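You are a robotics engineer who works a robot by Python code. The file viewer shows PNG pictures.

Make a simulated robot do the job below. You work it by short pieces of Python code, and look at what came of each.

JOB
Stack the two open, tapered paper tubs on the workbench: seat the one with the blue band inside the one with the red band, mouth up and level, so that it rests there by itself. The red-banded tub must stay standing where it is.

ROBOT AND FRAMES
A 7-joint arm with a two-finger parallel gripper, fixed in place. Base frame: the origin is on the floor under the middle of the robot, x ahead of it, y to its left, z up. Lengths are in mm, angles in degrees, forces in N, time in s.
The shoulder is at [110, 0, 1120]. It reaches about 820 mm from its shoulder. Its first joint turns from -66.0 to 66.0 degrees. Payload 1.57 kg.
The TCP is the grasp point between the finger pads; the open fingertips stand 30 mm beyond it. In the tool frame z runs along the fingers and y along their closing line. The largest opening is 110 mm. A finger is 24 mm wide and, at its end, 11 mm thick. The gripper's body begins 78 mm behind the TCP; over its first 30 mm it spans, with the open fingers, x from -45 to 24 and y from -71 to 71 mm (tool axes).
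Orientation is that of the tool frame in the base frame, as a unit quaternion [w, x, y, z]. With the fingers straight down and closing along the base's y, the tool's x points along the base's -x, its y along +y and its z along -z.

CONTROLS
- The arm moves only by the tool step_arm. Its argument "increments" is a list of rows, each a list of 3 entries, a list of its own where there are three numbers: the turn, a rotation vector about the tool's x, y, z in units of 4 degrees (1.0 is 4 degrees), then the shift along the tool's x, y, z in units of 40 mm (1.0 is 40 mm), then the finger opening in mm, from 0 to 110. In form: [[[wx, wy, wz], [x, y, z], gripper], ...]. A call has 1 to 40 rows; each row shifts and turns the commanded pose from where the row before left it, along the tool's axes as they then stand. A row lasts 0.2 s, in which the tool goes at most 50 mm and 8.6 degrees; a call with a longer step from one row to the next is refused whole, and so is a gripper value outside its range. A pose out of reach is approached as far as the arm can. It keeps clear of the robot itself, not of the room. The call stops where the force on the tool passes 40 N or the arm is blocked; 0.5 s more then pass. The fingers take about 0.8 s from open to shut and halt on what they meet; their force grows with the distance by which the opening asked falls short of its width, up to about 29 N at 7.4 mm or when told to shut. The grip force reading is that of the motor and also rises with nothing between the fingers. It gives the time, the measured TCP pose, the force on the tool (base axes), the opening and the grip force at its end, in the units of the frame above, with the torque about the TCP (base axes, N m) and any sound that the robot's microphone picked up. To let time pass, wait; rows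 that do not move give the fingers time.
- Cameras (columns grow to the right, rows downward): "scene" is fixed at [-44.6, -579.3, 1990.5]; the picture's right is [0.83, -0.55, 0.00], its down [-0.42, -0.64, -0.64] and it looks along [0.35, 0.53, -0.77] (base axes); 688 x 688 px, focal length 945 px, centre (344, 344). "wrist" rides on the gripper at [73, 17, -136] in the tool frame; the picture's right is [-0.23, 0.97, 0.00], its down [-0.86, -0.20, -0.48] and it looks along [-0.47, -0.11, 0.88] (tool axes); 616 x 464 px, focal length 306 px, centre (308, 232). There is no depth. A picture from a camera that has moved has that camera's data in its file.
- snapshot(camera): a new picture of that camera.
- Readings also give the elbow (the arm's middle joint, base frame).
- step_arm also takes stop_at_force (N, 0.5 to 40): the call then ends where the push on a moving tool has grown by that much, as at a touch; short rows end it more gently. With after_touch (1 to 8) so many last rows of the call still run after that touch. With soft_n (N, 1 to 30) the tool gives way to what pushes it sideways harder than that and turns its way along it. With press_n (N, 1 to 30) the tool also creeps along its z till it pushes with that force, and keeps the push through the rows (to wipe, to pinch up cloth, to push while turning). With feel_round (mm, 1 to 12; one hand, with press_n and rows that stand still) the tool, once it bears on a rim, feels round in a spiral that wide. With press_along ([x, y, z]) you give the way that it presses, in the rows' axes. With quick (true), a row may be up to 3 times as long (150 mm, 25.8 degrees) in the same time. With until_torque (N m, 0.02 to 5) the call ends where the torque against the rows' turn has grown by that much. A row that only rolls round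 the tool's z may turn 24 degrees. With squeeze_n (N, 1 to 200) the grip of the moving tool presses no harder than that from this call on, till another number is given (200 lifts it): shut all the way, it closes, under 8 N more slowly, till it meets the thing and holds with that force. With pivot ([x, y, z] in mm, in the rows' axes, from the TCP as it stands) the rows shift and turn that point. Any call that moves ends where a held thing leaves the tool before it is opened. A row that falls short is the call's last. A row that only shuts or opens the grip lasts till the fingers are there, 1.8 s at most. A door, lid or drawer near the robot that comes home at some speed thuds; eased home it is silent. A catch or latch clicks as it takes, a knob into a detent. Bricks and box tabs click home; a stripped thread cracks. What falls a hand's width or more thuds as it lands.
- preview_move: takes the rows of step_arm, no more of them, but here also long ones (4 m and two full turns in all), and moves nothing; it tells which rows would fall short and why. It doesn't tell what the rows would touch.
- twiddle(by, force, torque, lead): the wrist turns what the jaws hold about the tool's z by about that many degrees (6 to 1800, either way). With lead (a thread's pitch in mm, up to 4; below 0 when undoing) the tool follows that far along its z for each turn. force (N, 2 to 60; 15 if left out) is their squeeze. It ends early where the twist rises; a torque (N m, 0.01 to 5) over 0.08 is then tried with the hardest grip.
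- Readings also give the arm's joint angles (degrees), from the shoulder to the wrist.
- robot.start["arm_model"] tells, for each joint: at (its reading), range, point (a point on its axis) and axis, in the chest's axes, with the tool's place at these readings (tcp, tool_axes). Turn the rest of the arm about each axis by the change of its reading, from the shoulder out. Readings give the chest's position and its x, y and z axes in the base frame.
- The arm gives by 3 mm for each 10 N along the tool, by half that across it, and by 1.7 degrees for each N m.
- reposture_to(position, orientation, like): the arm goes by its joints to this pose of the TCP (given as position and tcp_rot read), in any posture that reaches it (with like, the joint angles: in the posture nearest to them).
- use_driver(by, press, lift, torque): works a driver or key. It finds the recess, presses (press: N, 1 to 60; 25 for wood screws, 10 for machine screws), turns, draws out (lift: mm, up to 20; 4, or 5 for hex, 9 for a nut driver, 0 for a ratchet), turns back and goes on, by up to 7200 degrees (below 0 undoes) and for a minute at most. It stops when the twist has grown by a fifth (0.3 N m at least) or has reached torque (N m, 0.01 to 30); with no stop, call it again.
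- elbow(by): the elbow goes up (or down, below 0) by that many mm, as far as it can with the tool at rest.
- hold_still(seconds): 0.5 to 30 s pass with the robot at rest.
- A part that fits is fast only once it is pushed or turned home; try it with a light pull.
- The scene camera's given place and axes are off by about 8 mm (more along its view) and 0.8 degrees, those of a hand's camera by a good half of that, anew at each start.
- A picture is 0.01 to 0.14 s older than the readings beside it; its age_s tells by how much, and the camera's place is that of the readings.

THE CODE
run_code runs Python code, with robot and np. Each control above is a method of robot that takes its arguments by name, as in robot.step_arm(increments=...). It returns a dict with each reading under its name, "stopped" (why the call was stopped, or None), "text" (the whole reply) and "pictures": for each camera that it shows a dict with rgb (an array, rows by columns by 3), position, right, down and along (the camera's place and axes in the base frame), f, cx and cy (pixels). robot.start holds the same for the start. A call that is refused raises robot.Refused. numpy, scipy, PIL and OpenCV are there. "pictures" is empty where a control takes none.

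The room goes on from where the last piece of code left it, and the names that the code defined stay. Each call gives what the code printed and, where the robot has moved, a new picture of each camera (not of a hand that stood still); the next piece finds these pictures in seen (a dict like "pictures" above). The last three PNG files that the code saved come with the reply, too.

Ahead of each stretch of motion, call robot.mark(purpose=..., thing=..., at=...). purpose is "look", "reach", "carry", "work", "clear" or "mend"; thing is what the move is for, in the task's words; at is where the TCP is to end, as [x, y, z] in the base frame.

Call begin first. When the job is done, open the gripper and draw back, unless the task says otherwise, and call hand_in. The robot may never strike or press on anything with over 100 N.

Request:
begin()

```text
The code runs in /workdir/runs/start0.
clock: 0.0
position: [332.1, 137.1, 1309.2]
tcp_rot: [0.0, 0.0, 1.0, -0.001]
ft_force: [-0.7, 0.0, 0.0]
ft_torque: [0.01, -0.01, 0.0]
gripper_width: 109.8
finger_force: 0.0
joint angles: [-41.0, 0.7, 0.9, 73.9, 0.0, 105.5, 41.9]
elbow: [133.4, 22.0, 1458.5]
chest position: [110.8, 0.9, 1119.6]
chest axes: [[1.0, 0.0, 0.0], [0.0, 1.0, 0.0], [0.0, 0.0, 1.0]]
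at 0 s; pictures: scene, wrist
```

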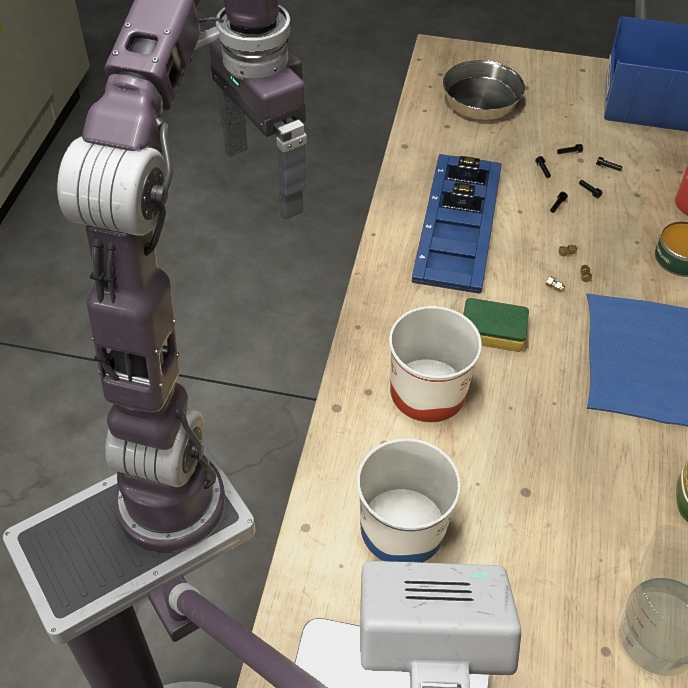

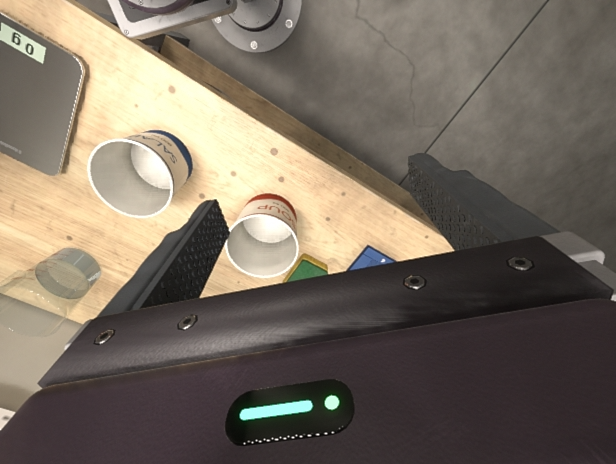

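```python
from PIL import Image
import cv2
S=robot.start
print({k:v for k,v in S.items() if k not in('pictures','text')})
for n,p in S['pictures'].items():
    print(n,{k:v for k,v in p.items() if k!='rgb'})
sc=S['pictures']['scene'];wr=S['pictures']['wrist']
Image.fromarray(sc['rgb']).crop((340,290,520,580)).resize((900,1450),Image.BICUBIC).save('a.png')
Image.fromarray(wr['rgb']).crop((70,110,330,300)).resize((1300,950),Image.BICUBIC).save('b.png')
```

```text
{'stopped': None, 'clock': 0.0, 'position': [332.1, 137.1, 1309.2], 'tcp_rot': [0.0, 0.0, 1.0, -0.001], 'ft_force': [-0.7, 0.0, 0.0], 'ft_torque': [0.01, -0.01, 0.0], 'gripper_width': 109.8, 'finger_force': 0.0, 'joint angles': [-41.0, 0.7, 0.9, 73.9, 0.0, 105.5, 41.9], 'elbow': [133.4, 22.0, 1458.5], 'chest position': [110.8, 0.9, 1119.6], 'chest axes': [[1.0, 0.0, 0.0], [0.0, 1.0, 0.0], [0.0, 0.0, 1.0]], 'arm_model': {'at': [-40.97, 0.66, 0.91, 73.87, -0.01, 105.47, 41.88], 'range': [[-64.0, 64.0], [-84.0, 118.0], [-147.0, 147.0], [2.0, 147.0], [-164.0, 164.0], [-115.0, 115.0], [-172.0, 172.0]], 'point': [[0.0, 0.0, -114.0], [0.0, 0.0, 0.0], [0.9, 0.8, 100.9], [23.0, 20.5, 336.1], [73.6, 65.9, 382.8], [223.4, 137.9, 427.0], [223.4, 137.9, 363.0]], 'axis': [[0.0, 0.0, -1.0], [-0.6556, 0.7551, 0.0], [0.0087, 0.0075, 0.9999], [-0.6675, 0.7446, 0.0002], [0.7177, 0.6433, 0.2667], [-0.6675, 0.7447, -0.0001], [0.0001, 0.0, -1.0]], 'slides': [False, False, False, False, False, False, False], 'tcp': [223.4, 137.9, 190.0], 'tool_axes': [[-1.0, 0.0001, -0.0001], [0.0001, 1.0, 0.0], [0.0001, 0.0, -1.0]]}}
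scene {'position': array([ -44.6, -579.3, 1990.5]), 'right': array([ 0.835 , -0.5502,  0.    ]), 'down': array([-0.4243, -0.6439, -0.6367]), 'along': array([ 0.3503,  0.5316, -0.7711]), 'f': 945.1, 'cx': 344.0, 'cy': 344.0, 'age_s': 0.09}
wrist {'position': array([ 261.4,  156.4, 1446.8]), 'right': array([0.2287, 0.9735, 0.0014]), 'down': array([ 0.8551, -0.2016,  0.4778]), 'along': array([ 0.4653, -0.1081, -0.8785]), 'f': 306.2, 'cx': 308.0, 'cy': 232.0, 'age_s': 0.046}
at 0 s; pictures: a.png, b.png
```

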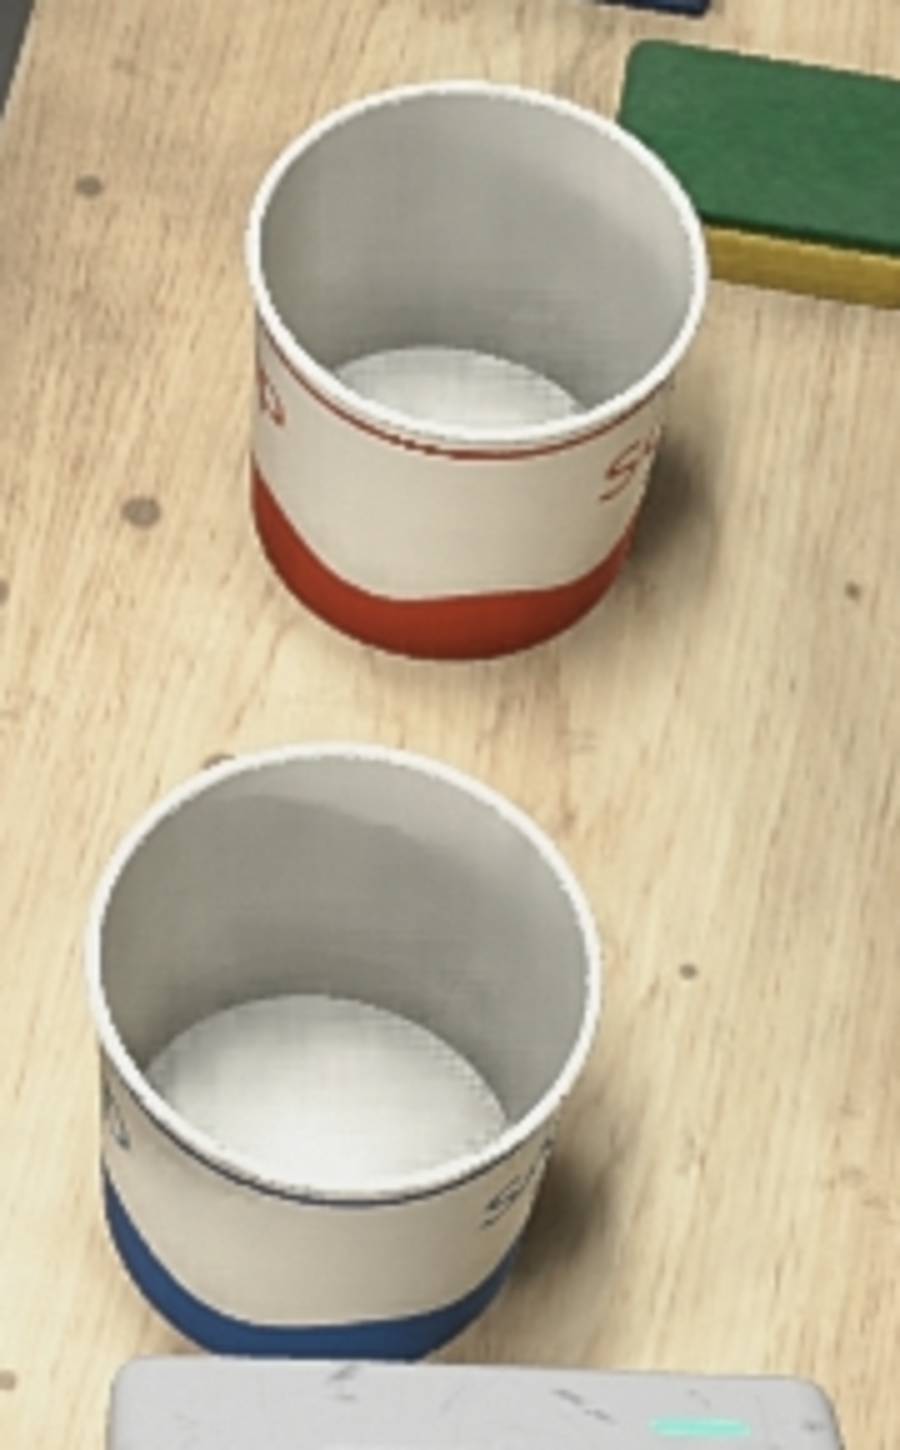

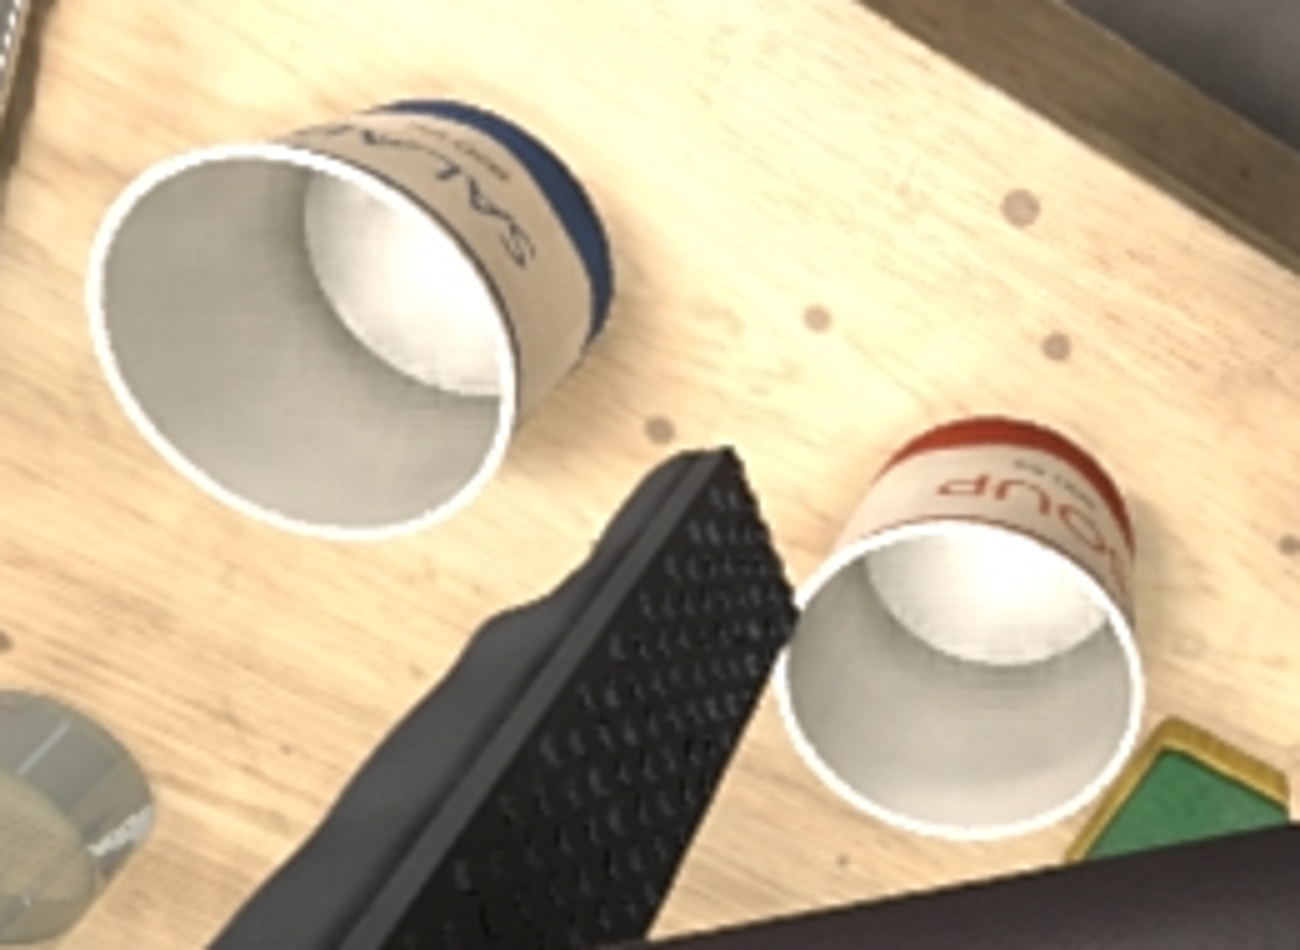

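```python
from scipy.optimize import least_squares
from scipy.ndimage import map_coordinates, gaussian_filter
def ray(c,uv):
    uv=np.atleast_2d(np.array(uv,float))
    d=c['along'][None]+((uv[:,0]-c['cx'])/c['f'])[:,None]*c['right']+((uv[:,1]-c['cy'])/c['f'])[:,None]*c['down']
    return d
def onz(c,uv,z):
    d=ray(c,uv);t=(z-c['position'][2])/d[:,2]
    return c['position']+d*t[:,None]
def proj(c,P):
    P=np.atleast_2d(P)-c['position']
    z=P@c['along']
    return np.c_[c['cx']+c['f']*(P@c['right'])/z,c['cy']+c['f']*(P@c['down'])/z]
def tri(obs):
    A=np.zeros((3,3));b=np.zeros(3)
    for c,uv in obs:
        d=ray(c,uv)[0];d/=np.linalg.norm(d);M=np.eye(3)-np.outer(d,d);A+=M;b+=M@c['position']
    P=np.linalg.solve(A,b)
    return P,[np.round(proj(c,P)[0]-uv,1) for c,uv in obs]
s=lambda L:np.array(L)/5+[340,290]
w=lambda L:np.array(L)/5+[70,110]
rimS={'red':s([(465,88),(256,240),(702,270),(490,436),(300,145),(640,160),(320,371),(640,387)]),
'blue':s([(335,750),(94,950),(594,975),(350,1188),(170,805),(520,835),(170,1115),(525,1120)])}
rimW={'blue':w([(250,150),(95,295),(510,400),(355,535),(150,178),(440,228),(180,462),(465,495)]),
'red':w([(960,526),(1137,690),(965,833),(783,675),(840,562),(1090,584),(1085,793),(835,787)])}
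def circ(x,n=90):
    a=np.linspace(0,2*np.pi,n,endpoint=False)
    return np.c_[x[0]+x[3]*np.cos(a),x[1]+x[3]*np.sin(a),np.full(n,x[2])]
def fit(obs,x0):
    def f(x):
        return np.concatenate([np.linalg.norm(onz(c,uv,x[2])[:,:2]-x[:2],axis=1)-x[3] for c,uv in obs])
    r=least_squares(f,x0,loss='soft_l1');return r.x,np.std(r.fun)
def ridge(c,uv0,W=3.0,n=72):
    e=cv2.fitEllipse(np.array(uv0,np.float32))
    (cx,cy),(a,b),th=e;th=np.radians(th)
    t=np.linspace(0,2*np.pi,n,endpoint=False)
    R=np.array([[np.cos(th),-np.sin(th)],[np.sin(th),np.cos(th)]])
    P=np.c_[a/2*np.cos(t),b/2*np.sin(t)]@R.T+[cx,cy]
    N=np.c_[b*np.cos(t),a*np.sin(t)]@R.T;N/=np.linalg.norm(N,axis=1)[:,None]
    g=gaussian_filter(c['rgb'][:,:,2].astype(float),0.7)
    k=np.linspace(-W,W,61);out=[]
    for p,nn in zip(P,N):
        q=p+k[:,None]*nn
        v=map_coordinates(g,[q[:,1]-.5,q[:,0]-.5],order=3)
        i=v.argmax()
        if 0<i<60: out.append(q[i])
    return np.array(out)
F={}
for n in rimS:
    rimS[n]=ridge(sc,rimS[n]);rimW[n]=ridge(wr,rimW[n])
    F[n],e=fit([(sc,rimS[n]),(wr,rimW[n])],[400,0,900,55]);print(n,F[n],e)
    for c,uv in((sc,rimS[n]),(wr,rimW[n])):
        for z in (F[n][2]-10,F[n][2],F[n][2]+10):
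            P=onz(c,uv,z)
            r=least_squares(lambda x:np.linalg.norm(P[:,:2]-x[:2],axis=1)-x[2],[400,0,50]);print('   ',round(z),r.x.round(1),r.fun.std().round(2))
for a,b in [((141,512),(1020,207)),((88,186),(1290,545)),((88,186),(1057,347)),((141,512),(817,318)),((222,760),(659,430))]:
    print(tri([(sc,s(a)),(wr,w(b))]))
```

```text
red [496028.9596873   -1280.44562998   1452.46944871 495772.84653144] 16.787384768434862
    1442 [ 263.4 -236.8   33.8] 0.25
    1452 [ 257.8 -243.1   33.2] 0.25
    1462 [ 252.1 -249.3   32.6] 0.24
    1442 [263.8 155.1   0.6] 0.01
    1452 [258.2 158.2   0.8] 0.01
    1462 [252.7 161.3   2.1] 0.02
blue [ 345.61774713 -128.7761039  1017.09596203   59.22166129] 1.139084864771293
    1007 [ 348.8 -123.8   60.5] 0.39
    1017 [ 344.8 -128.4   59.9] 0.38
    1027 [ 340.8 -133.    59.3] 0.38
    1007 [ 348.7 -136.    59.7] 0.24
    1017 [ 346.7 -129.4   58.3] 0.24
    1027 [ 344.7 -122.7   56.9] 0.23
(array([395.02878224,  64.8848501 , 926.63150653]), [array([-15.1,   6.2]), array([-0.3, 13.6])])
(array([469.00044148, 137.95602142, 981.25395607]), [array([10.5, -9.4]), array([ -2.6, -11.9])])
(array([ 400.94344115,   86.77817828, 1044.06070299]), [array([-9.4,  5.1]), array([ 0.4, 10.2])])
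(array([ 379.06912324,   15.07682852, 1004.65272242]), [array([-3.6,  1.9]), array([0.3, 3.5])])
(array([384.62699467, -47.83756947, 984.82573293]), [array([11.2, -7.3]), array([ -1.9, -10.8])])
at 0 s; pictures: none, as the robot has not moved
```

```python
for n in rimS:
    F[n],e=fit([(sc,rimS[n]),(wr,rimW[n])],[*onz(sc,rimS[n],1017).mean(0),59]);print(n,F[n],e)
    for c,uv in((sc,rimS[n]),(wr,rimW[n])):
        for z in (1000,1010,1020):
            P=onz(c,uv,z)
            r=least_squares(lambda x:np.linalg.norm(P[:,:2]-x[:2],axis=1)-x[2],[*P.mean(0)[:2],50]);print('   ',round(z),r.x.round(1),r.fun.std().round(2))
baseS={'red':s([(256,535),(290,592),(350,638),(400,655),(450,660),(500,655),(560,632),(600,598),(625,555)]),
'blue':s([(110,1235),(140,1290),(200,1345),(450,1345),(490,1302),(515,1258)])}
baseW={'blue':w([(400,101),(440,99),(500,116),(550,153),(590,205),(612,260),(610,310)]),
'red':w([(895,456),(930,429),(990,416),(1050,428),(1100,466),(1127,510)])}
for n in rimS:
    print(n,fit([(sc,baseS[n]),(wr,baseW[n])],[*F[n][:2],920,50]))
    for c,uv,ruv in((sc,baseS[n],rimS[n]),(wr,baseW[n],rimW[n])):
        P=onz(c,ruv,F[n][2])
        cc=least_squares(lambda x:np.linalg.norm(P[:,:2]-x[:2],axis=1)-x[2],[*P.mean(0)[:2],50]).x
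        r=least_squares(lambda x:np.linalg.norm(onz(c,uv,x[0])[:,:2]-cc[:2],axis=1)-x[1],[920,50]);print('  ',r.x,r.fun.round(1))
for a,b in [((336,408),w((1020,207))),(s((0,590)),w((1057,347))),(s((0,1380)),w((659,430))),(s((141,512)),w((1057,347))),(s((222,760)),w((817,318))),(s((687,971)),w((659,430)))]:
    print(tri([(sc,a),(wr,b)]))
Image.fromarray(sc['rgb']).crop((200,400,688,688)).resize((1464,864),Image.BICUBIC).save('a.png')
Image.fromarray(wr['rgb']).resize((1232,928),Image.BICUBIC).save('b.png')
```

```text
red [ 498.29215911   24.78964601 1023.14279494   58.63924522] 1.4259770114696924
    1000 [512.   39.7  61.1] 0.46
    1010 [506.4  33.4  60.5] 0.45
    1020 [500.8  27.2  59.9] 0.45
    1000 [510.4  17.4  60.5] 0.67
    1010 [504.8  20.5  59.1] 0.66
    1020 [499.2  23.6  57.8] 0.64
blue [ 345.61774706 -128.77610374 1017.09596244   59.22166126] 1.1390848520521464
    1000 [ 351.6 -120.5   61. ] 0.39
    1010 [ 347.6 -125.1   60.3] 0.39
    1020 [ 343.6 -129.7   59.7] 0.38
    1000 [ 350.1 -140.8   60.6] 0.25
    1010 [ 348.1 -134.1   59.3] 0.24
    1020 [ 346.1 -127.5   57.9] 0.24
red (array([498.08390733,  24.81926717, 910.37928749,  51.85743   ]), np.float64(0.9192226410083234))
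   [911.0976203   53.34507438] [ 2.1  1.1  0.9  0.3 -0.3 -0.7 -1.  -1.3 -1.1]
   [911.44470132  51.32337632] [-0.9 -0.3 -0.2  0.3  0.   1. ]
blue (array([ 345.16196855, -129.75437794,  904.12529113,   51.83199267]), np.float64(1.937181737636538))
   [902.89597176  53.53172316] [ 1.9  0.8  0.  -0.4 -1.3 -1. ]
   [909.52978137  53.43776292] [-0.6 -0.1  0.2 -0.5 -0.5  0.8  0.7]
(array([372.74652937,  70.73305419, 915.92978568]), [array([ 1.4, -0.6]), array([-0.1, -1.4])])
(array([402.30049241,  72.09512149, 912.35815238]), [array([14.5, -9.2]), array([ -1.9, -13.7])])
(array([347.47217564, -98.40401993, 866.10994903]), [array([ 51.1, -42.1]), array([-15.3, -44.8])])
(array([425.23187763,  69.19157737, 914.92887028]), [array([ 0.9, -0.5]), array([-0.1, -0.8])])
(array([395.96357539, -11.88313122, 914.14789996]), [array([ 0.5, -0.2]), array([-0.1, -0.5])])
(array([ 459.92645566, -112.86918058,  865.32805139]), [array([-13. ,   7.5]), array([ 0.9, 10. ])])
at 0 s; pictures: a.png, b.png
```

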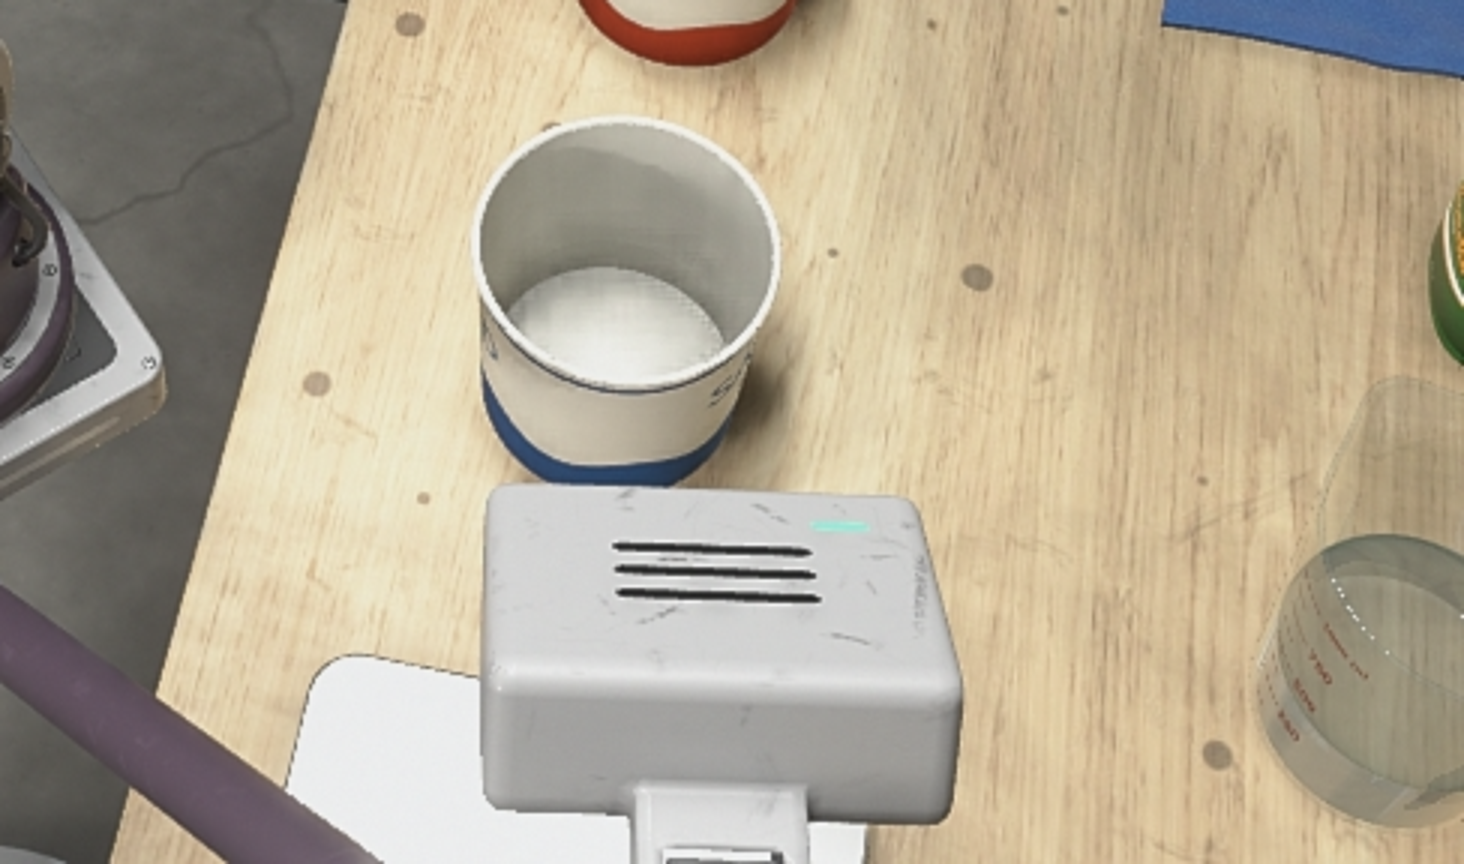

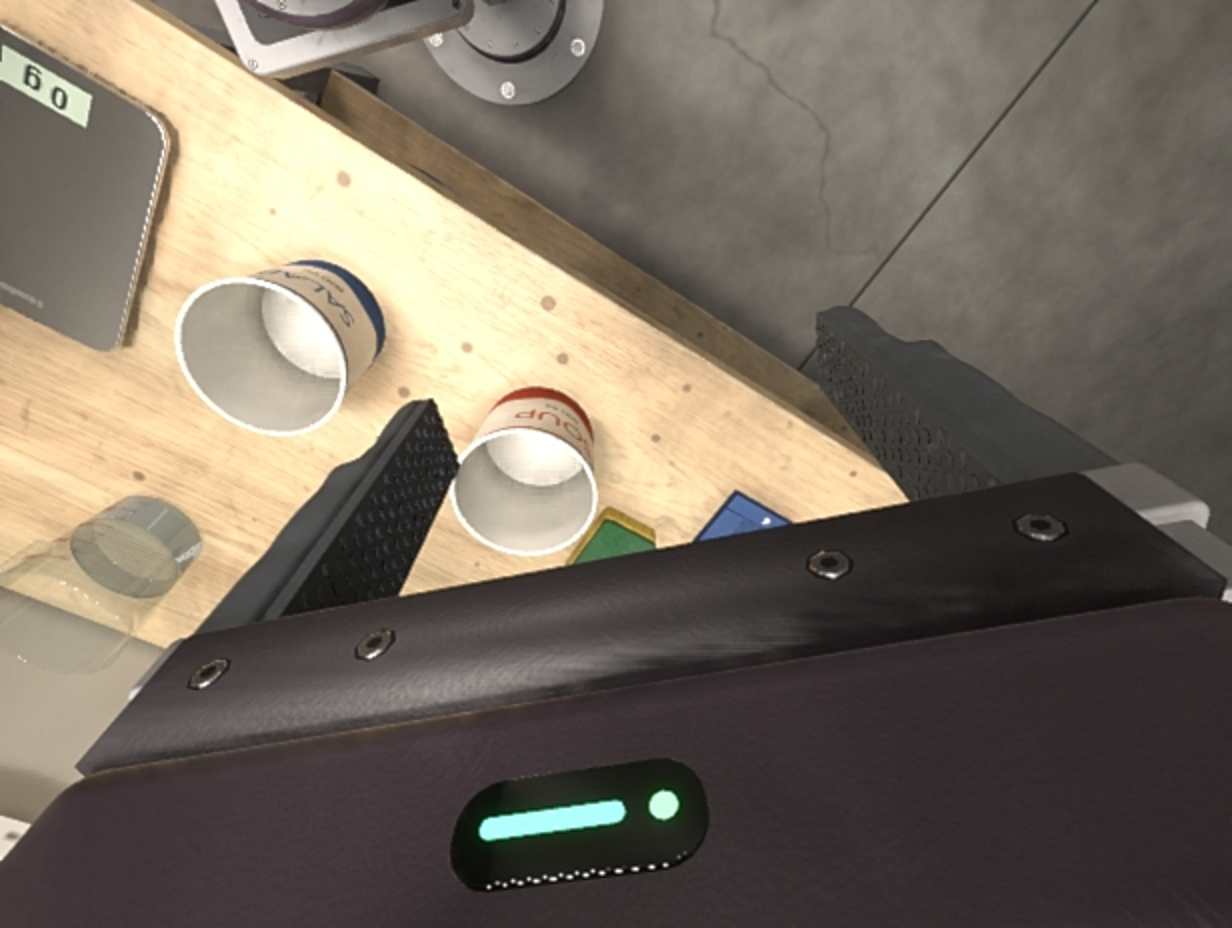

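```python
from scipy.spatial.transform import Rotation as Rot
def Rq(q): return Rot.from_quat([q[1],q[2],q[3],q[0]]).as_matrix()
R0=Rq(S['tcp_rot']);p0=np.array(S['position'])
def toolcam(c,r):
    R=Rq(r['tcp_rot']);p=np.array(r['position']);d=dict(c)
    d['position']=R.T@(c['position']-p)
    for k in('right','down','along'): d[k]=R.T@c[k]
    return d
tc=toolcam(wr,S);print(tc['position'])
for uv in np.array([(818,312),(850,306),(895,340),(930,340),(1000,385),(1120,462),(433,399),(412,401),(378,438),(360,459),(335,468),(310,498),(260,548),(200,628)])/2:
    d=ray(tc,uv)[0];t=(12-tc['position'][0])/d[0];print(uv,(tc['position']+t*d).round(1))
Image.fromarray(sc['rgb']).crop((190,20,330,240)).resize((840,1320),Image.BICUBIC).save('a.png')
Rd=np.diag([-1.,1,-1])
def rows(pts,start,g,R=Rd):
    out=[];p=np.array(start,float)
    for i,q in enumerate(pts):
        out.append([[0,0,0],list(map(float,R.T@(np.array(q)-p)/40)),float(g[i] if hasattr(g,'__len__') else g)]);p=np.array(q,float)
    return out
print(robot.preview_move(increments=rows([(346,-129,1100),(346,-129,1015),(346,-129,1160),(498,25,1160),(498,25,1030),(498,25,1150)],p0,70))['text'])
```

```text
[  70.7          19.02476168 -137.63832476]
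[409. 156.] [12.  66.4 40.4]
[425. 153.] [12.  75.2 39.2]
[447.5 170. ] [12.  75.   6.6]
[465. 170.] [12.  81.2  2. ]
[500.  192.5] [ 12.   81.5 -27.1]
[560. 231.] [ 12.   81.8 -58.5]
[216.5 199.5] [ 12.  -53.   40.7]
[206.  200.5] [ 12.  -60.9  43.4]
[189. 219.] [ 12.  -63.1  17.7]
[180.  229.5] [ 12.  -63.8   5.4]
[167.5 234. ] [ 12.  -69.9   3.1]
[155. 249.] [ 12.  -69.9 -11.9]
[130. 274.] [ 12.  -72.4 -31.2]
[100. 314.] [ 12.  -70.5 -55.6]
every row is in reach
at 0 s; pictures: scene, wrist, a.png
```

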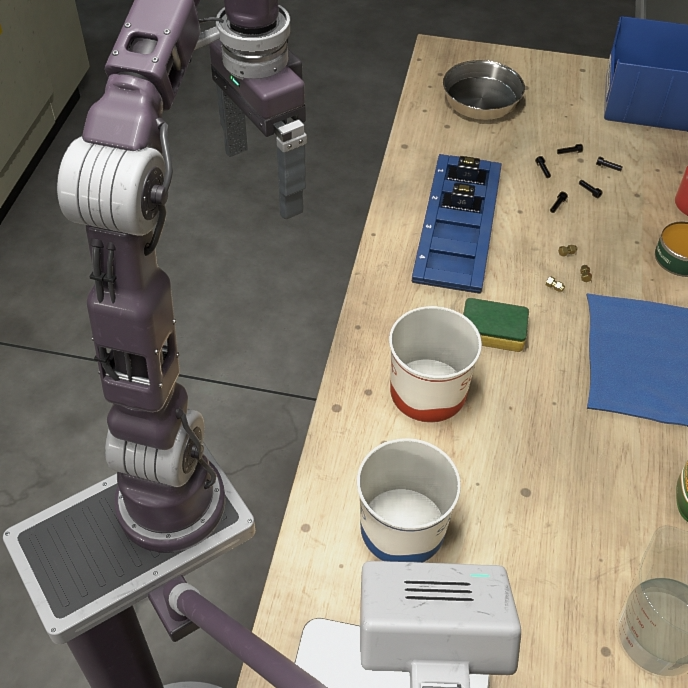

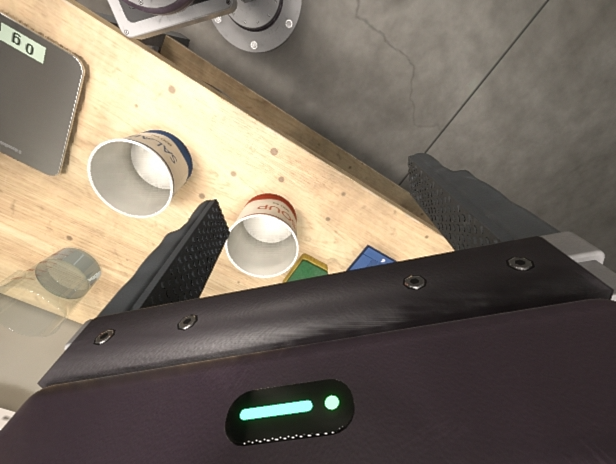

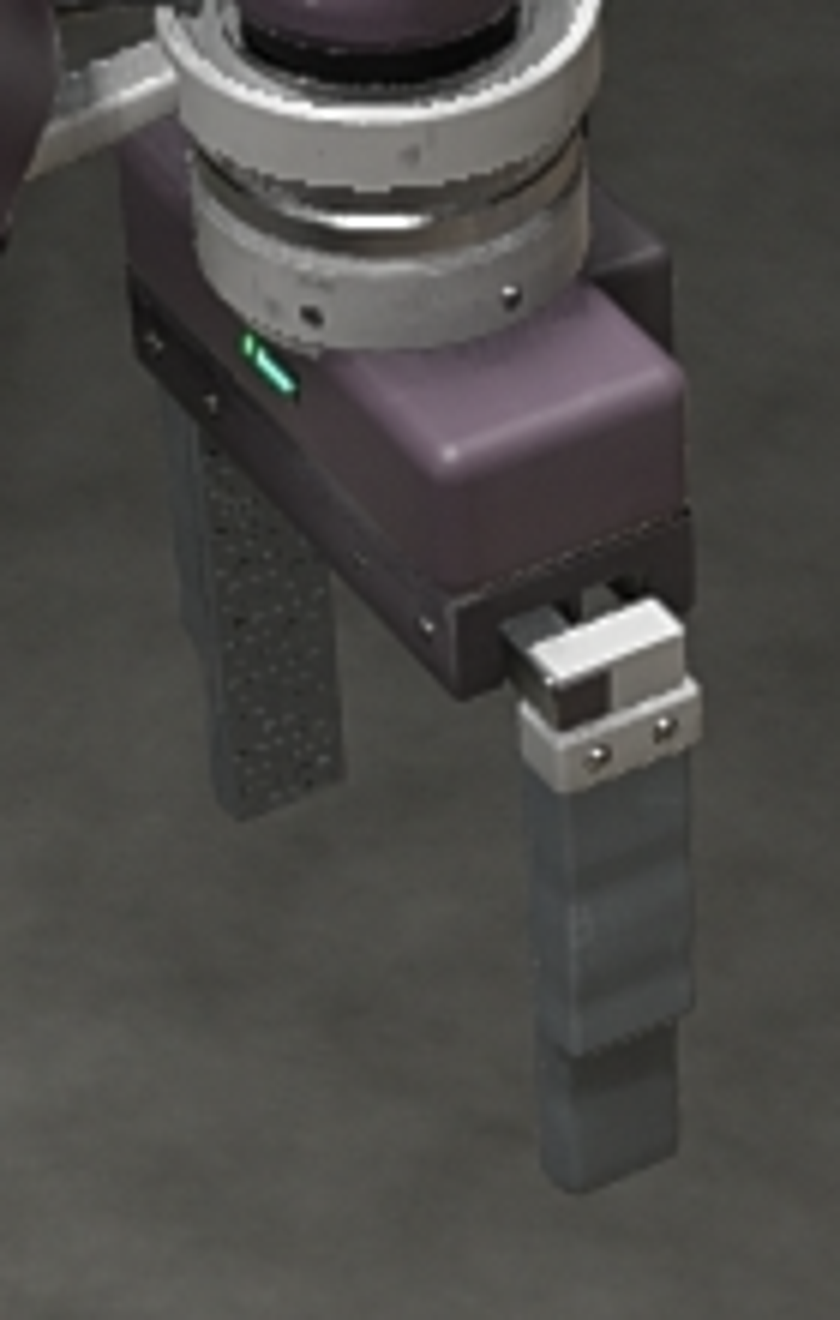

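```python
def bez(ctrl,n,ease=True):
    ctrl=np.array(ctrl,float);t=np.linspace(0,1,400)
    from math import comb
    m=len(ctrl)-1
    P=sum(comb(m,i)*((1-t)**(m-i)*t**i)[:,None]*ctrl[i] for i in range(m+1))
    return resample(P,n,ease)
def resample(P,n,ease=True):
    L=np.r_[0,np.cumsum(np.linalg.norm(np.diff(P,axis=0),axis=1))]
    u=np.arange(1,n+1)/n
    if ease: u=0.25*u+0.75*(3*u**2-2*u**3)
    return np.array([np.interp(u*L[-1],L,P[:,k]) for k in range(3)]).T
cmd=np.array([346,-129,1100.])
pts=bez([p0,(346,-129,1190),cmd],11)
print(np.linalg.norm(np.diff(np.vstack([p0,pts]),axis=0),axis=1).round())
robot.mark(purpose='reach',thing='tub with the blue band',at=[346,-129,1025])
r1=robot.step_arm(increments=rows(pts,p0,70))
print(r1['text'])
```

```text
[14. 25. 33. 39. 43. 44. 43. 39. 33. 25. 14.]
clock: 2.7
position: [347.3, -129.1, 1100.5]
tcp_rot: [0.0, 0.0, 1.0, 0.0]
ft_force: [-0.3, -0.1, 0.1]
ft_torque: [-0.01, 0.0, 0.06]
gripper_width: 70.0
finger_force: 0.1
joint angles: [-13.5, 5.4, -35.0, 120.0, 3.8, 55.7, -23.5]
elbow: [165.6, -1.9, 1453.5]
joints allow a turn about the tool's z of: [270.0, -150.0]
chest position: [110.8, 0.9, 1119.6]
chest axes: [[1.0, 0.0, 0.0], [0.0, 1.0, 0.0], [0.0, 0.0, 1.0]]
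at 3 s; pictures: scene, wrist
```

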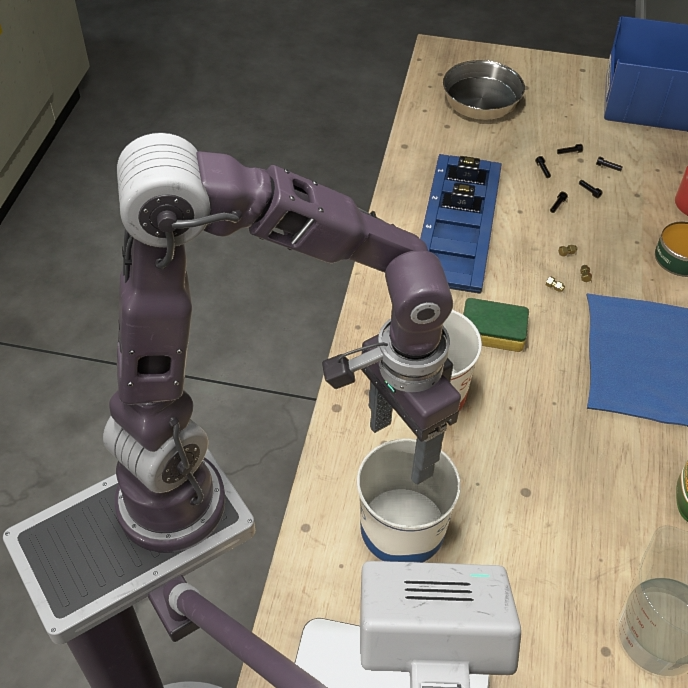

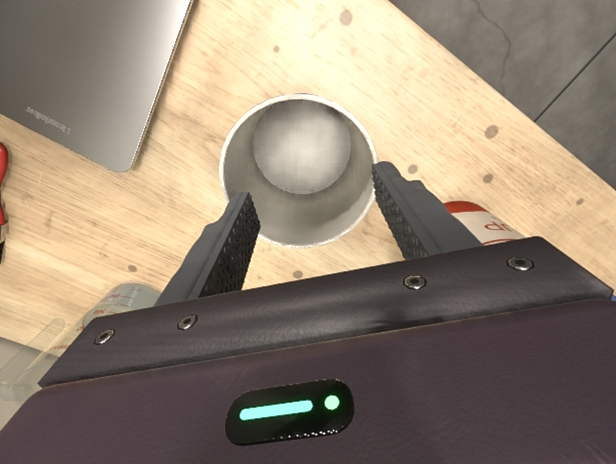

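```python
sc1=seen['scene'];wr1=seen['wrist']
print({k:v for k,v in wr1.items() if k!='rgb'}); print({k:v for k,v in toolcam(wr1,r1).items() if k!='rgb'}); print({k:v for k,v in tc.items() if k!='rgb'})
Image.fromarray(wr1['rgb']).crop((190,80,450,300)).resize((1300,1100),Image.BICUBIC).save('a.png')
Image.fromarray(wr['rgb']).crop((190,80,450,300)).resize((1300,1100),Image.BICUBIC).save('b.png')
Image.fromarray(sc1['rgb']).crop((340,360,480,570)).resize((840,1260),Image.BICUBIC).save('c.png')
```

```text
{'position': array([ 274.8, -112.3, 1236.7]), 'right': array([0.2268, 0.9739, 0.0018]), 'down': array([ 0.8558, -0.2002,  0.4771]), 'along': array([ 0.4649, -0.1066, -0.8788]), 'f': 306.2, 'cx': 308.0, 'cy': 232.0, 'age_s': 0.049}
{'position': array([  72.5,   16.8, -136.2]), 'right': array([-0.2268,  0.9739, -0.0018]), 'down': array([-0.8558, -0.2002, -0.4771]), 'along': array([-0.4649, -0.1066,  0.8788]), 'f': 306.2, 'cx': 308.0, 'cy': 232.0, 'age_s': 0.049}
{'position': array([  70.7       ,   19.02476168, -137.63832476]), 'right': array([-0.2287    ,  0.97349525, -0.003347  ]), 'down': array([-0.8551    , -0.2025552 , -0.47739584]), 'along': array([-0.4653    , -0.10634279,  0.87871444]), 'f': 306.2, 'cx': 308.0, 'cy': 232.0, 'age_s': 0.046}
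at 3 s; pictures: a.png, b.png, c.png
```

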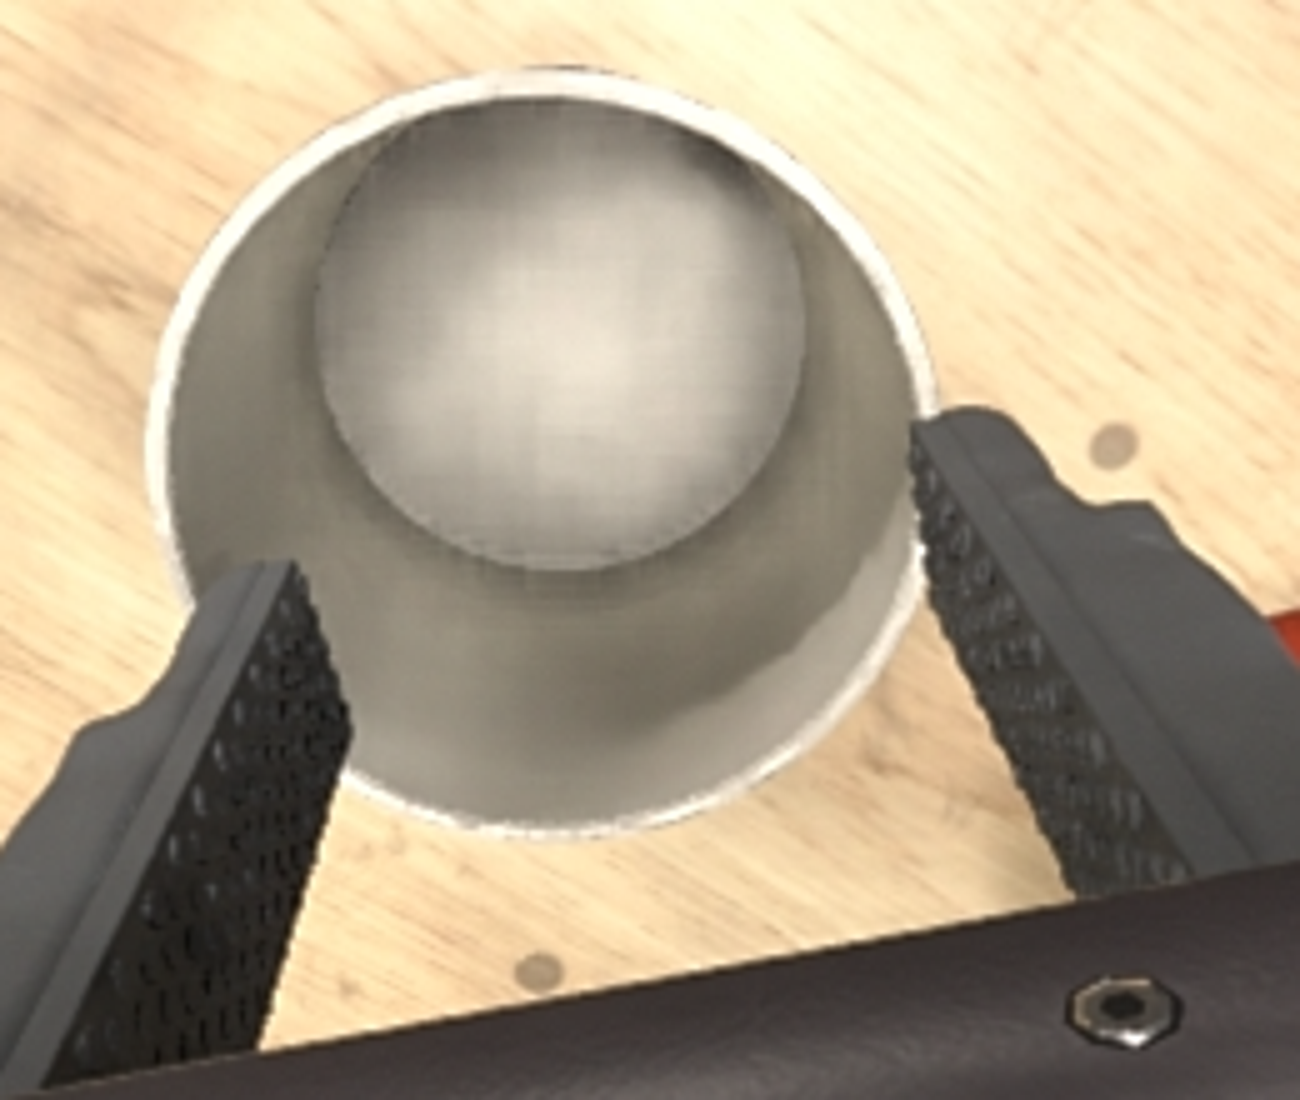

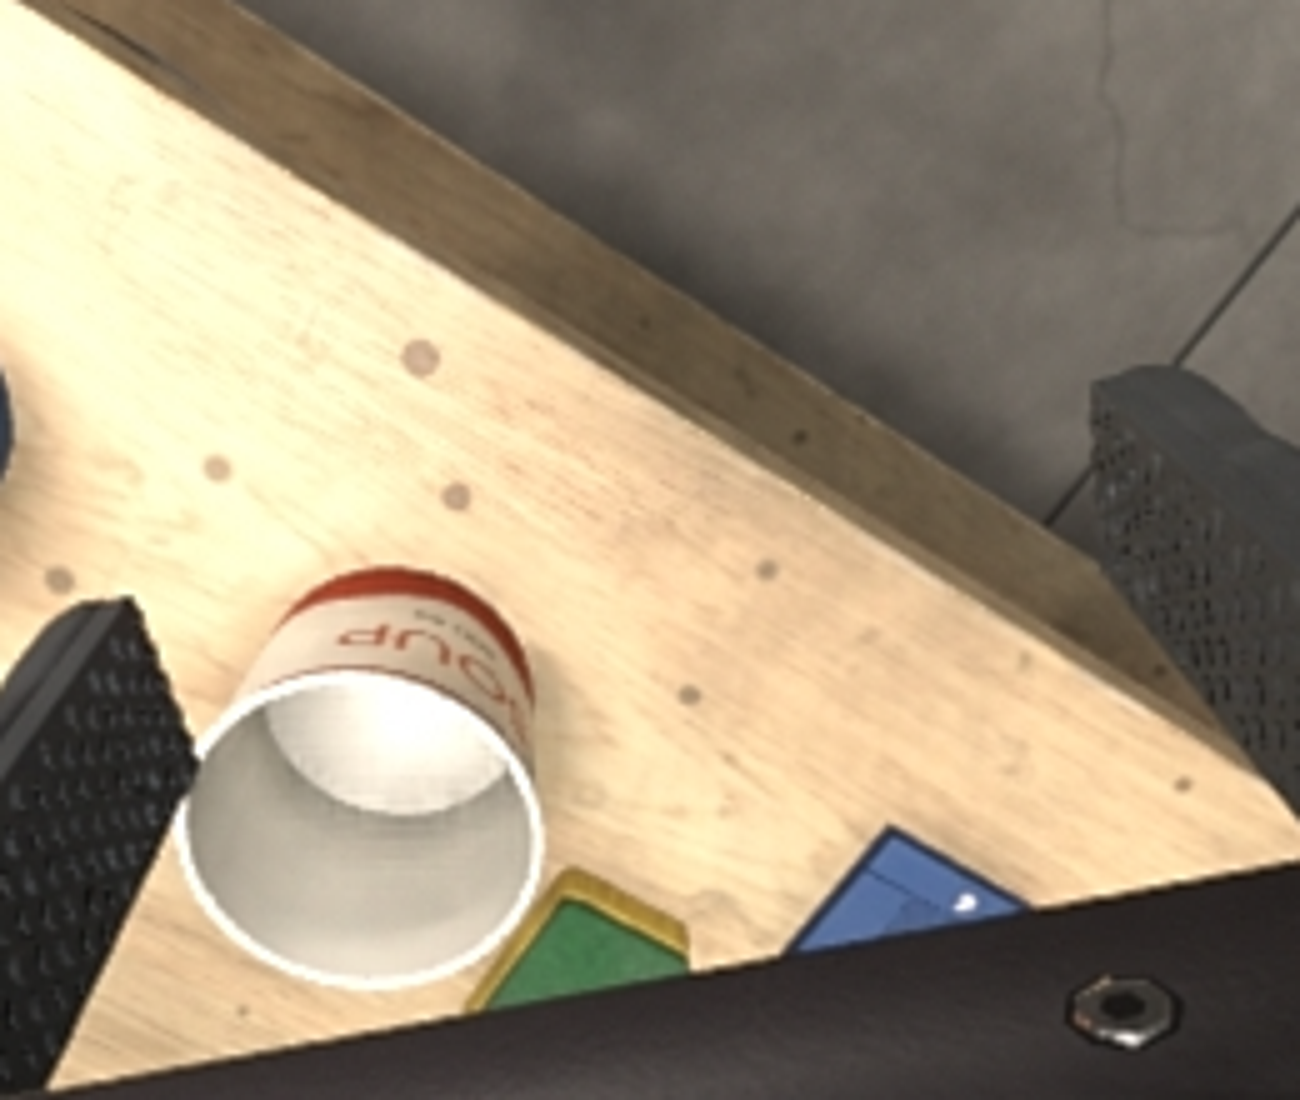

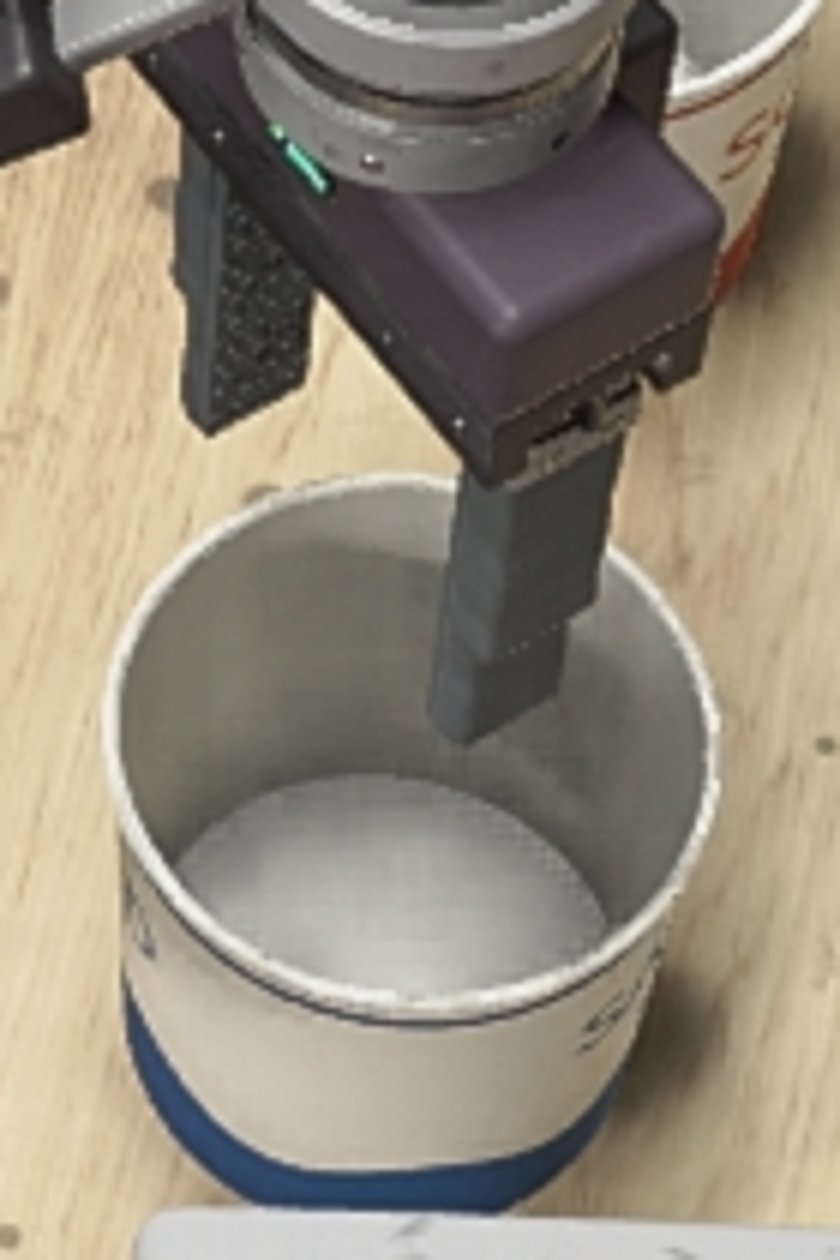

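```python
def spot(c,uv,rad=5):
    g=gaussian_filter(c['rgb'][:,:,:2].astype(float).mean(2),0.6)
    u,v=uv
    for _ in range(3):
        yy,xx=np.mgrid[int(v)-rad-3:int(v)+rad+4,int(u)-rad-3:int(u)+rad+4]
        d=np.hypot(xx+.5-u,yy+.5-v);G=g[yy,xx]
        bg=np.median(G[(d>rad)&(d<rad+3)]);W=(bg-G)*(d<=rad);W=np.clip(W-0.4*W.max(),0,None)
        u,v=((xx+.5)*W).sum()/W.sum(),((yy+.5)*W).sum()/W.sum()
    return np.array([u,v])
cams={'s':sc,'w0':wr,'w1':wr1}
sp={'A':{'s':(336,408,6),'w0':(274,151.5,5),'w1':(491,132,9)},
'B':{'s':(368,392.4,5),'w0':(281.3,179.4,4),'w1':(487.5,178,7)},
'C':{'w0':(233.4,173.7,4),'w1':(412.8,169.3,6)},
'D':{'s':(305.5,528,6),'w0':(172,89.5,5),'w1':(346,17,10)},
'E':{'s':(341,566,4),'w0':(136.5,106,3),'w1':(276.5,49,5)},
'F':{'s':(525.5,492.5,7),'w1':(298,274.5,0)},
'G':{'s':(605.5,651.7,7),'w0':(55,238,4),'w1':(132.5,268.5,6)},
'H':{'s':(357.6,327.2,4),'w0':(343.4,194,3),'w1':(580,201.5,5)},
'J':{'s':(393,190,3),'w0':(426.5,237,3)}}
SP={k:{c:(spot(cams[c],o[:2],o[2]) if o[2] else np.array(o[:2])) for c,o in v.items()} for k,v in sp.items()}
a5=lambda L:np.array(L)/5+[190,80]
fing=[(a5((295,560)),(12,-35,30)),(a5((912,423)),(12,35,30)),(a5((353,733)),(-12,-35,30)),(a5((131,597)),(12,-55,30)),(a5((1092,383)),(12,55,30)),(a5((198,765)),(-12,-55,30))]
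T0=np.array([334.1,138.6,1310.2]);T1=np.array([347.4,-129.2,1100.6])
fs=[(np.array((208,437))/6+[340,360],T1+(-12,35,-30)),(np.array((306,385))/6+[340,360],T1+(12,35,-30)),
(np.array((462,745))/6+[340,360],T1+(-12,-45,-29)),(np.array((556,697))/6+[340,360],T1+(12,-45,-29)),
(np.array((238,823))/6+[190,20],T0+(-12,55,-30)),(np.array((345,778))/6+[190,20],T0+(12,55,-30)),
(np.array((578,1195))/6+[190,20],T0+(-12,-65,-29)),(np.array((678,1152))/6+[190,20],T0+(12,-65,-29))]
rim1=a5([(550,83),(430,98),(330,147),(250,215),(190,310),(157,430),(165,535),(400,805),(480,826),(560,833),(660,818),(760,771),(850,688),(900,610),(918,375),(880,275),(810,185),(720,122),(640,94)])
def adj(c,d,k1=0,dt=np.zeros(3)):
    M=np.c_[c['right'],c['down'],c['along']];M2=M@Rot.from_rotvec(np.radians(d[3:6])).as_matrix()
    o=dict(c);o['position']=c['position']+M@d[:3]+dt;o['right'],o['down'],o['along']=M2.T;o['k1']=k1
    return o
def ray(c,uv):
    uv=np.atleast_2d(np.array(uv,float));n=(uv-[c['cx'],c['cy']])/c['f']
    n=n*(1+c.get('k1',0)*(n**2).sum(1))[:,None]
    return c['along'][None]+n[:,:1]*c['right']+n[:,1:]*c['down']
def proj(c,P):
    P=np.atleast_2d(P)-c['position'];z=P@c['along'];n=np.c_[P@c['right']/z,P@c['down']/z];m=n.copy()
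    for _ in range(8): m=n/(1+c.get('k1',0)*(m**2).sum(1))[:,None]
    return m*c['f']+[c['cx'],c['cy']]
tc1=toolcam(wr1,r1);tc1['position']=np.array([72.8,17,-136.])
keys=list(SP)
def unpack(x):
    return {'s':adj(sc,x[:6],x[12]),'w0':adj(wr,x[6:12],x[13],x[22:25]),'w1':adj(wr1,x[6:12],x[13],x[25:28]),'t':adj(tc1,x[6:12],x[13])}
def cres(c,uv,cen,z,r):
    P=onz(c,uv,z);d=P[:,:2]-cen;Q=np.c_[cen+r*d/np.linalg.norm(d,axis=1)[:,None],P[:,2]]
    return (np.linalg.norm(d,axis=1)-r)*c['f']/((P-c['position'])@c['along'])
def res(x,ks=0.05,parts=False):
    C=unpack(x);zt=x[14];zr=x[15];rr=x[16];b=x[17:19];rd=x[19:21];rb=x[21]
    o={'prior':np.r_[x[:3]/[6,6,10],x[3:6]/.6,x[6:9]/[3.5,3.5,5],x[9:12]/.35,x[12:14]/ks,x[22:28]/.7]}
    o['spots']=np.concatenate([(proj(C[c],np.r_[x[28+2*i:30+2*i],zt])[0]-uv)/.35 for i,k in enumerate(keys) for c,uv in SP[k].items()])
    o['fw']=np.concatenate([(proj(C['t'],P)[0]-uv)/1.2 for uv,P in fing])
    o['fs']=np.concatenate([(proj(C['s'],P)[0]-uv)/1.2 for uv,P in fs])
    o['rim']=np.r_[cres(C['s'],rimS['blue'],b,zr,rr),cres(C['s'],rimS['red'],rd,zr,rr),cres(C['w0'],rimW['blue'],b,zr,rr),cres(C['w0'],rimW['red'],rd,zr,rr),cres(C['w1'],rim1,b,zr,rr)*1.3]
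    o['base']=np.r_[cres(C['s'],baseS['blue'],b,zt,rb),cres(C['s'],baseS['red'],rd,zt,rb),cres(C['w0'],baseW['blue'],b,zt,rb),cres(C['w0'],baseW['red'],rd,zt,rb)]
    return o if parts else np.concatenate(list(o.values()))
x0=np.r_[np.zeros(14),912,1020,59,346,-129,498,25,52,np.zeros(6),np.concatenate([onz(cams[list(SP[k])[0]],list(SP[k].values())[0],912)[0,:2] for k in keys])]
np.set_printoptions(suppress=True,linewidth=160)
for ks in(1e-4,0.05):
    r=least_squares(res,x0,args=(ks,),loss='soft_l1',x_scale='jac');X=r.x
    sd=np.sqrt(np.diag(np.linalg.inv(r.jac.T@r.jac)))
    print(ks,r.cost,X[:14].round(3),'\n',X[14:28].round(1),'\n',sd[14:22].round(1),{k:np.sqrt((v**2).mean()).round(2) for k,v in res(X,ks,True).items()})
print(res(X,ks,True)['fw'].round(1),res(X,ks,True)['fs'].round(1))
```

```text
0.0001 203.46904434391735 [ 1.422 -1.249 11.893 -0.555  0.641 -0.702 -2.835  6.498  3.61   0.021 -0.091 -0.287 -0.    -0.   ] 
 [ 896.6 1010.2   59.4  355.4 -140.6  511.2   15.5   53.3   -0.     0.     0.3   -0.1    0.5    0. ] 
 [1.4 1.2 0.2 0.7 0.7 0.9 0.8 0.4] {'prior': np.float64(0.74), 'spots': np.float64(17.1), 'fw': np.float64(0.75), 'fs': np.float64(0.87), 'rim': np.float64(0.32), 'base': np.float64(0.38)}
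0.05 202.7372035258007 [ 1.111 -1.893 11.981 -0.588  0.657 -0.692 -2.881  6.601  3.443  0.049 -0.071 -0.281 -0.006 -0.004] 
 [ 896.3 1010.    59.4  355.5 -140.5  511.2   15.5   53.2   -0.1   -0.     0.5   -0.1    0.6   -0.1] 
 [1.5 1.2 0.2 0.7 0.7 0.9 0.8 0.4] {'prior': np.float64(0.77), 'spots': np.float64(17.02), 'fw': np.float64(0.77), 'fs': np.float64(0.86), 'rim': np.float64(0.32), 'base': np.float64(0.39)}
[ 0.  -0.5 -1.8  0.1  0.6  0.7  0.1 -0.7 -1.2  0.1  0.6  0.7] [ 0.1  0.6  0.7  0.1 -1.2 -0.1  0.3 -1.9 -0.3  0.1  0.2  0.2 -2.1 -0.3  0.  -1.2]
at 3 s; pictures: none, as the robot has not moved
```

```python
C=unpack(X)
for i,k in enumerate(keys):
    print(k,{c:(uv.round(1),(proj(C[c],np.r_[X[28+2*i:30+2*i],X[14]])[0]-uv).round(1)) for c,uv in SP[k].items()})
```

```text
A {'s': (array([336.5, 408.3]), array([ 0. , -0.1])), 'w0': (array([274.2, 151.6]), array([-0.1,  0. ])), 'w1': (array([491.5, 132. ]), array([-0., -0.]))}
B {'s': (array([368.3, 392.4]), array([-0.1, -0.2])), 'w0': (array([281.5, 179.4]), array([-0., -0.])), 'w1': (array([488.2, 178.5]), array([-0.1,  0. ]))}
C {'w0': (array([233.5, 173.8]), array([0.1, 0. ])), 'w1': (array([412.8, 169.3]), array([-0., -0.]))}
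D {'s': (array([305.6, 528. ]), array([-0., -0.])), 'w0': (array([172. ,  89.6]), array([-0.1, -0.1])), 'w1': (array([346.3,  17.5]), array([0. , 0.1]))}
E {'s': (array([341.2, 566.3]), array([0.2, 0. ])), 'w0': (array([136.4, 105.7]), array([-0.3,  0.1])), 'w1': (array([276.4,  49.1]), array([ 0.2, -0.1]))}
F {'s': (array([525.9, 492.5]), array([-0.1, -0.2])), 'w1': (array([298. , 274.5]), array([-0.2, -0. ]))}
G {'s': (array([605.7, 651.7]), array([0., 0.])), 'w0': (array([ 61.7, 237.1]), array([7.5, 1.1])), 'w1': (array([132.5, 268.6]), array([-0.2, -0.4]))}
H {'s': (array([357.8, 327.4]), array([ 0. , -0.2])), 'w0': (array([343.5, 194. ]), array([-0.2, -0.1])), 'w1': (array([579.9, 201.9]), array([0., 0.]))}
J {'s': (array([395.2, 188. ]), array([-0.1, 36.8])), 'w0': (array([426.7, 236.9]), array([ 0.3, 17. ]))}
at 3 s; pictures: none, as the robot has not moved
```

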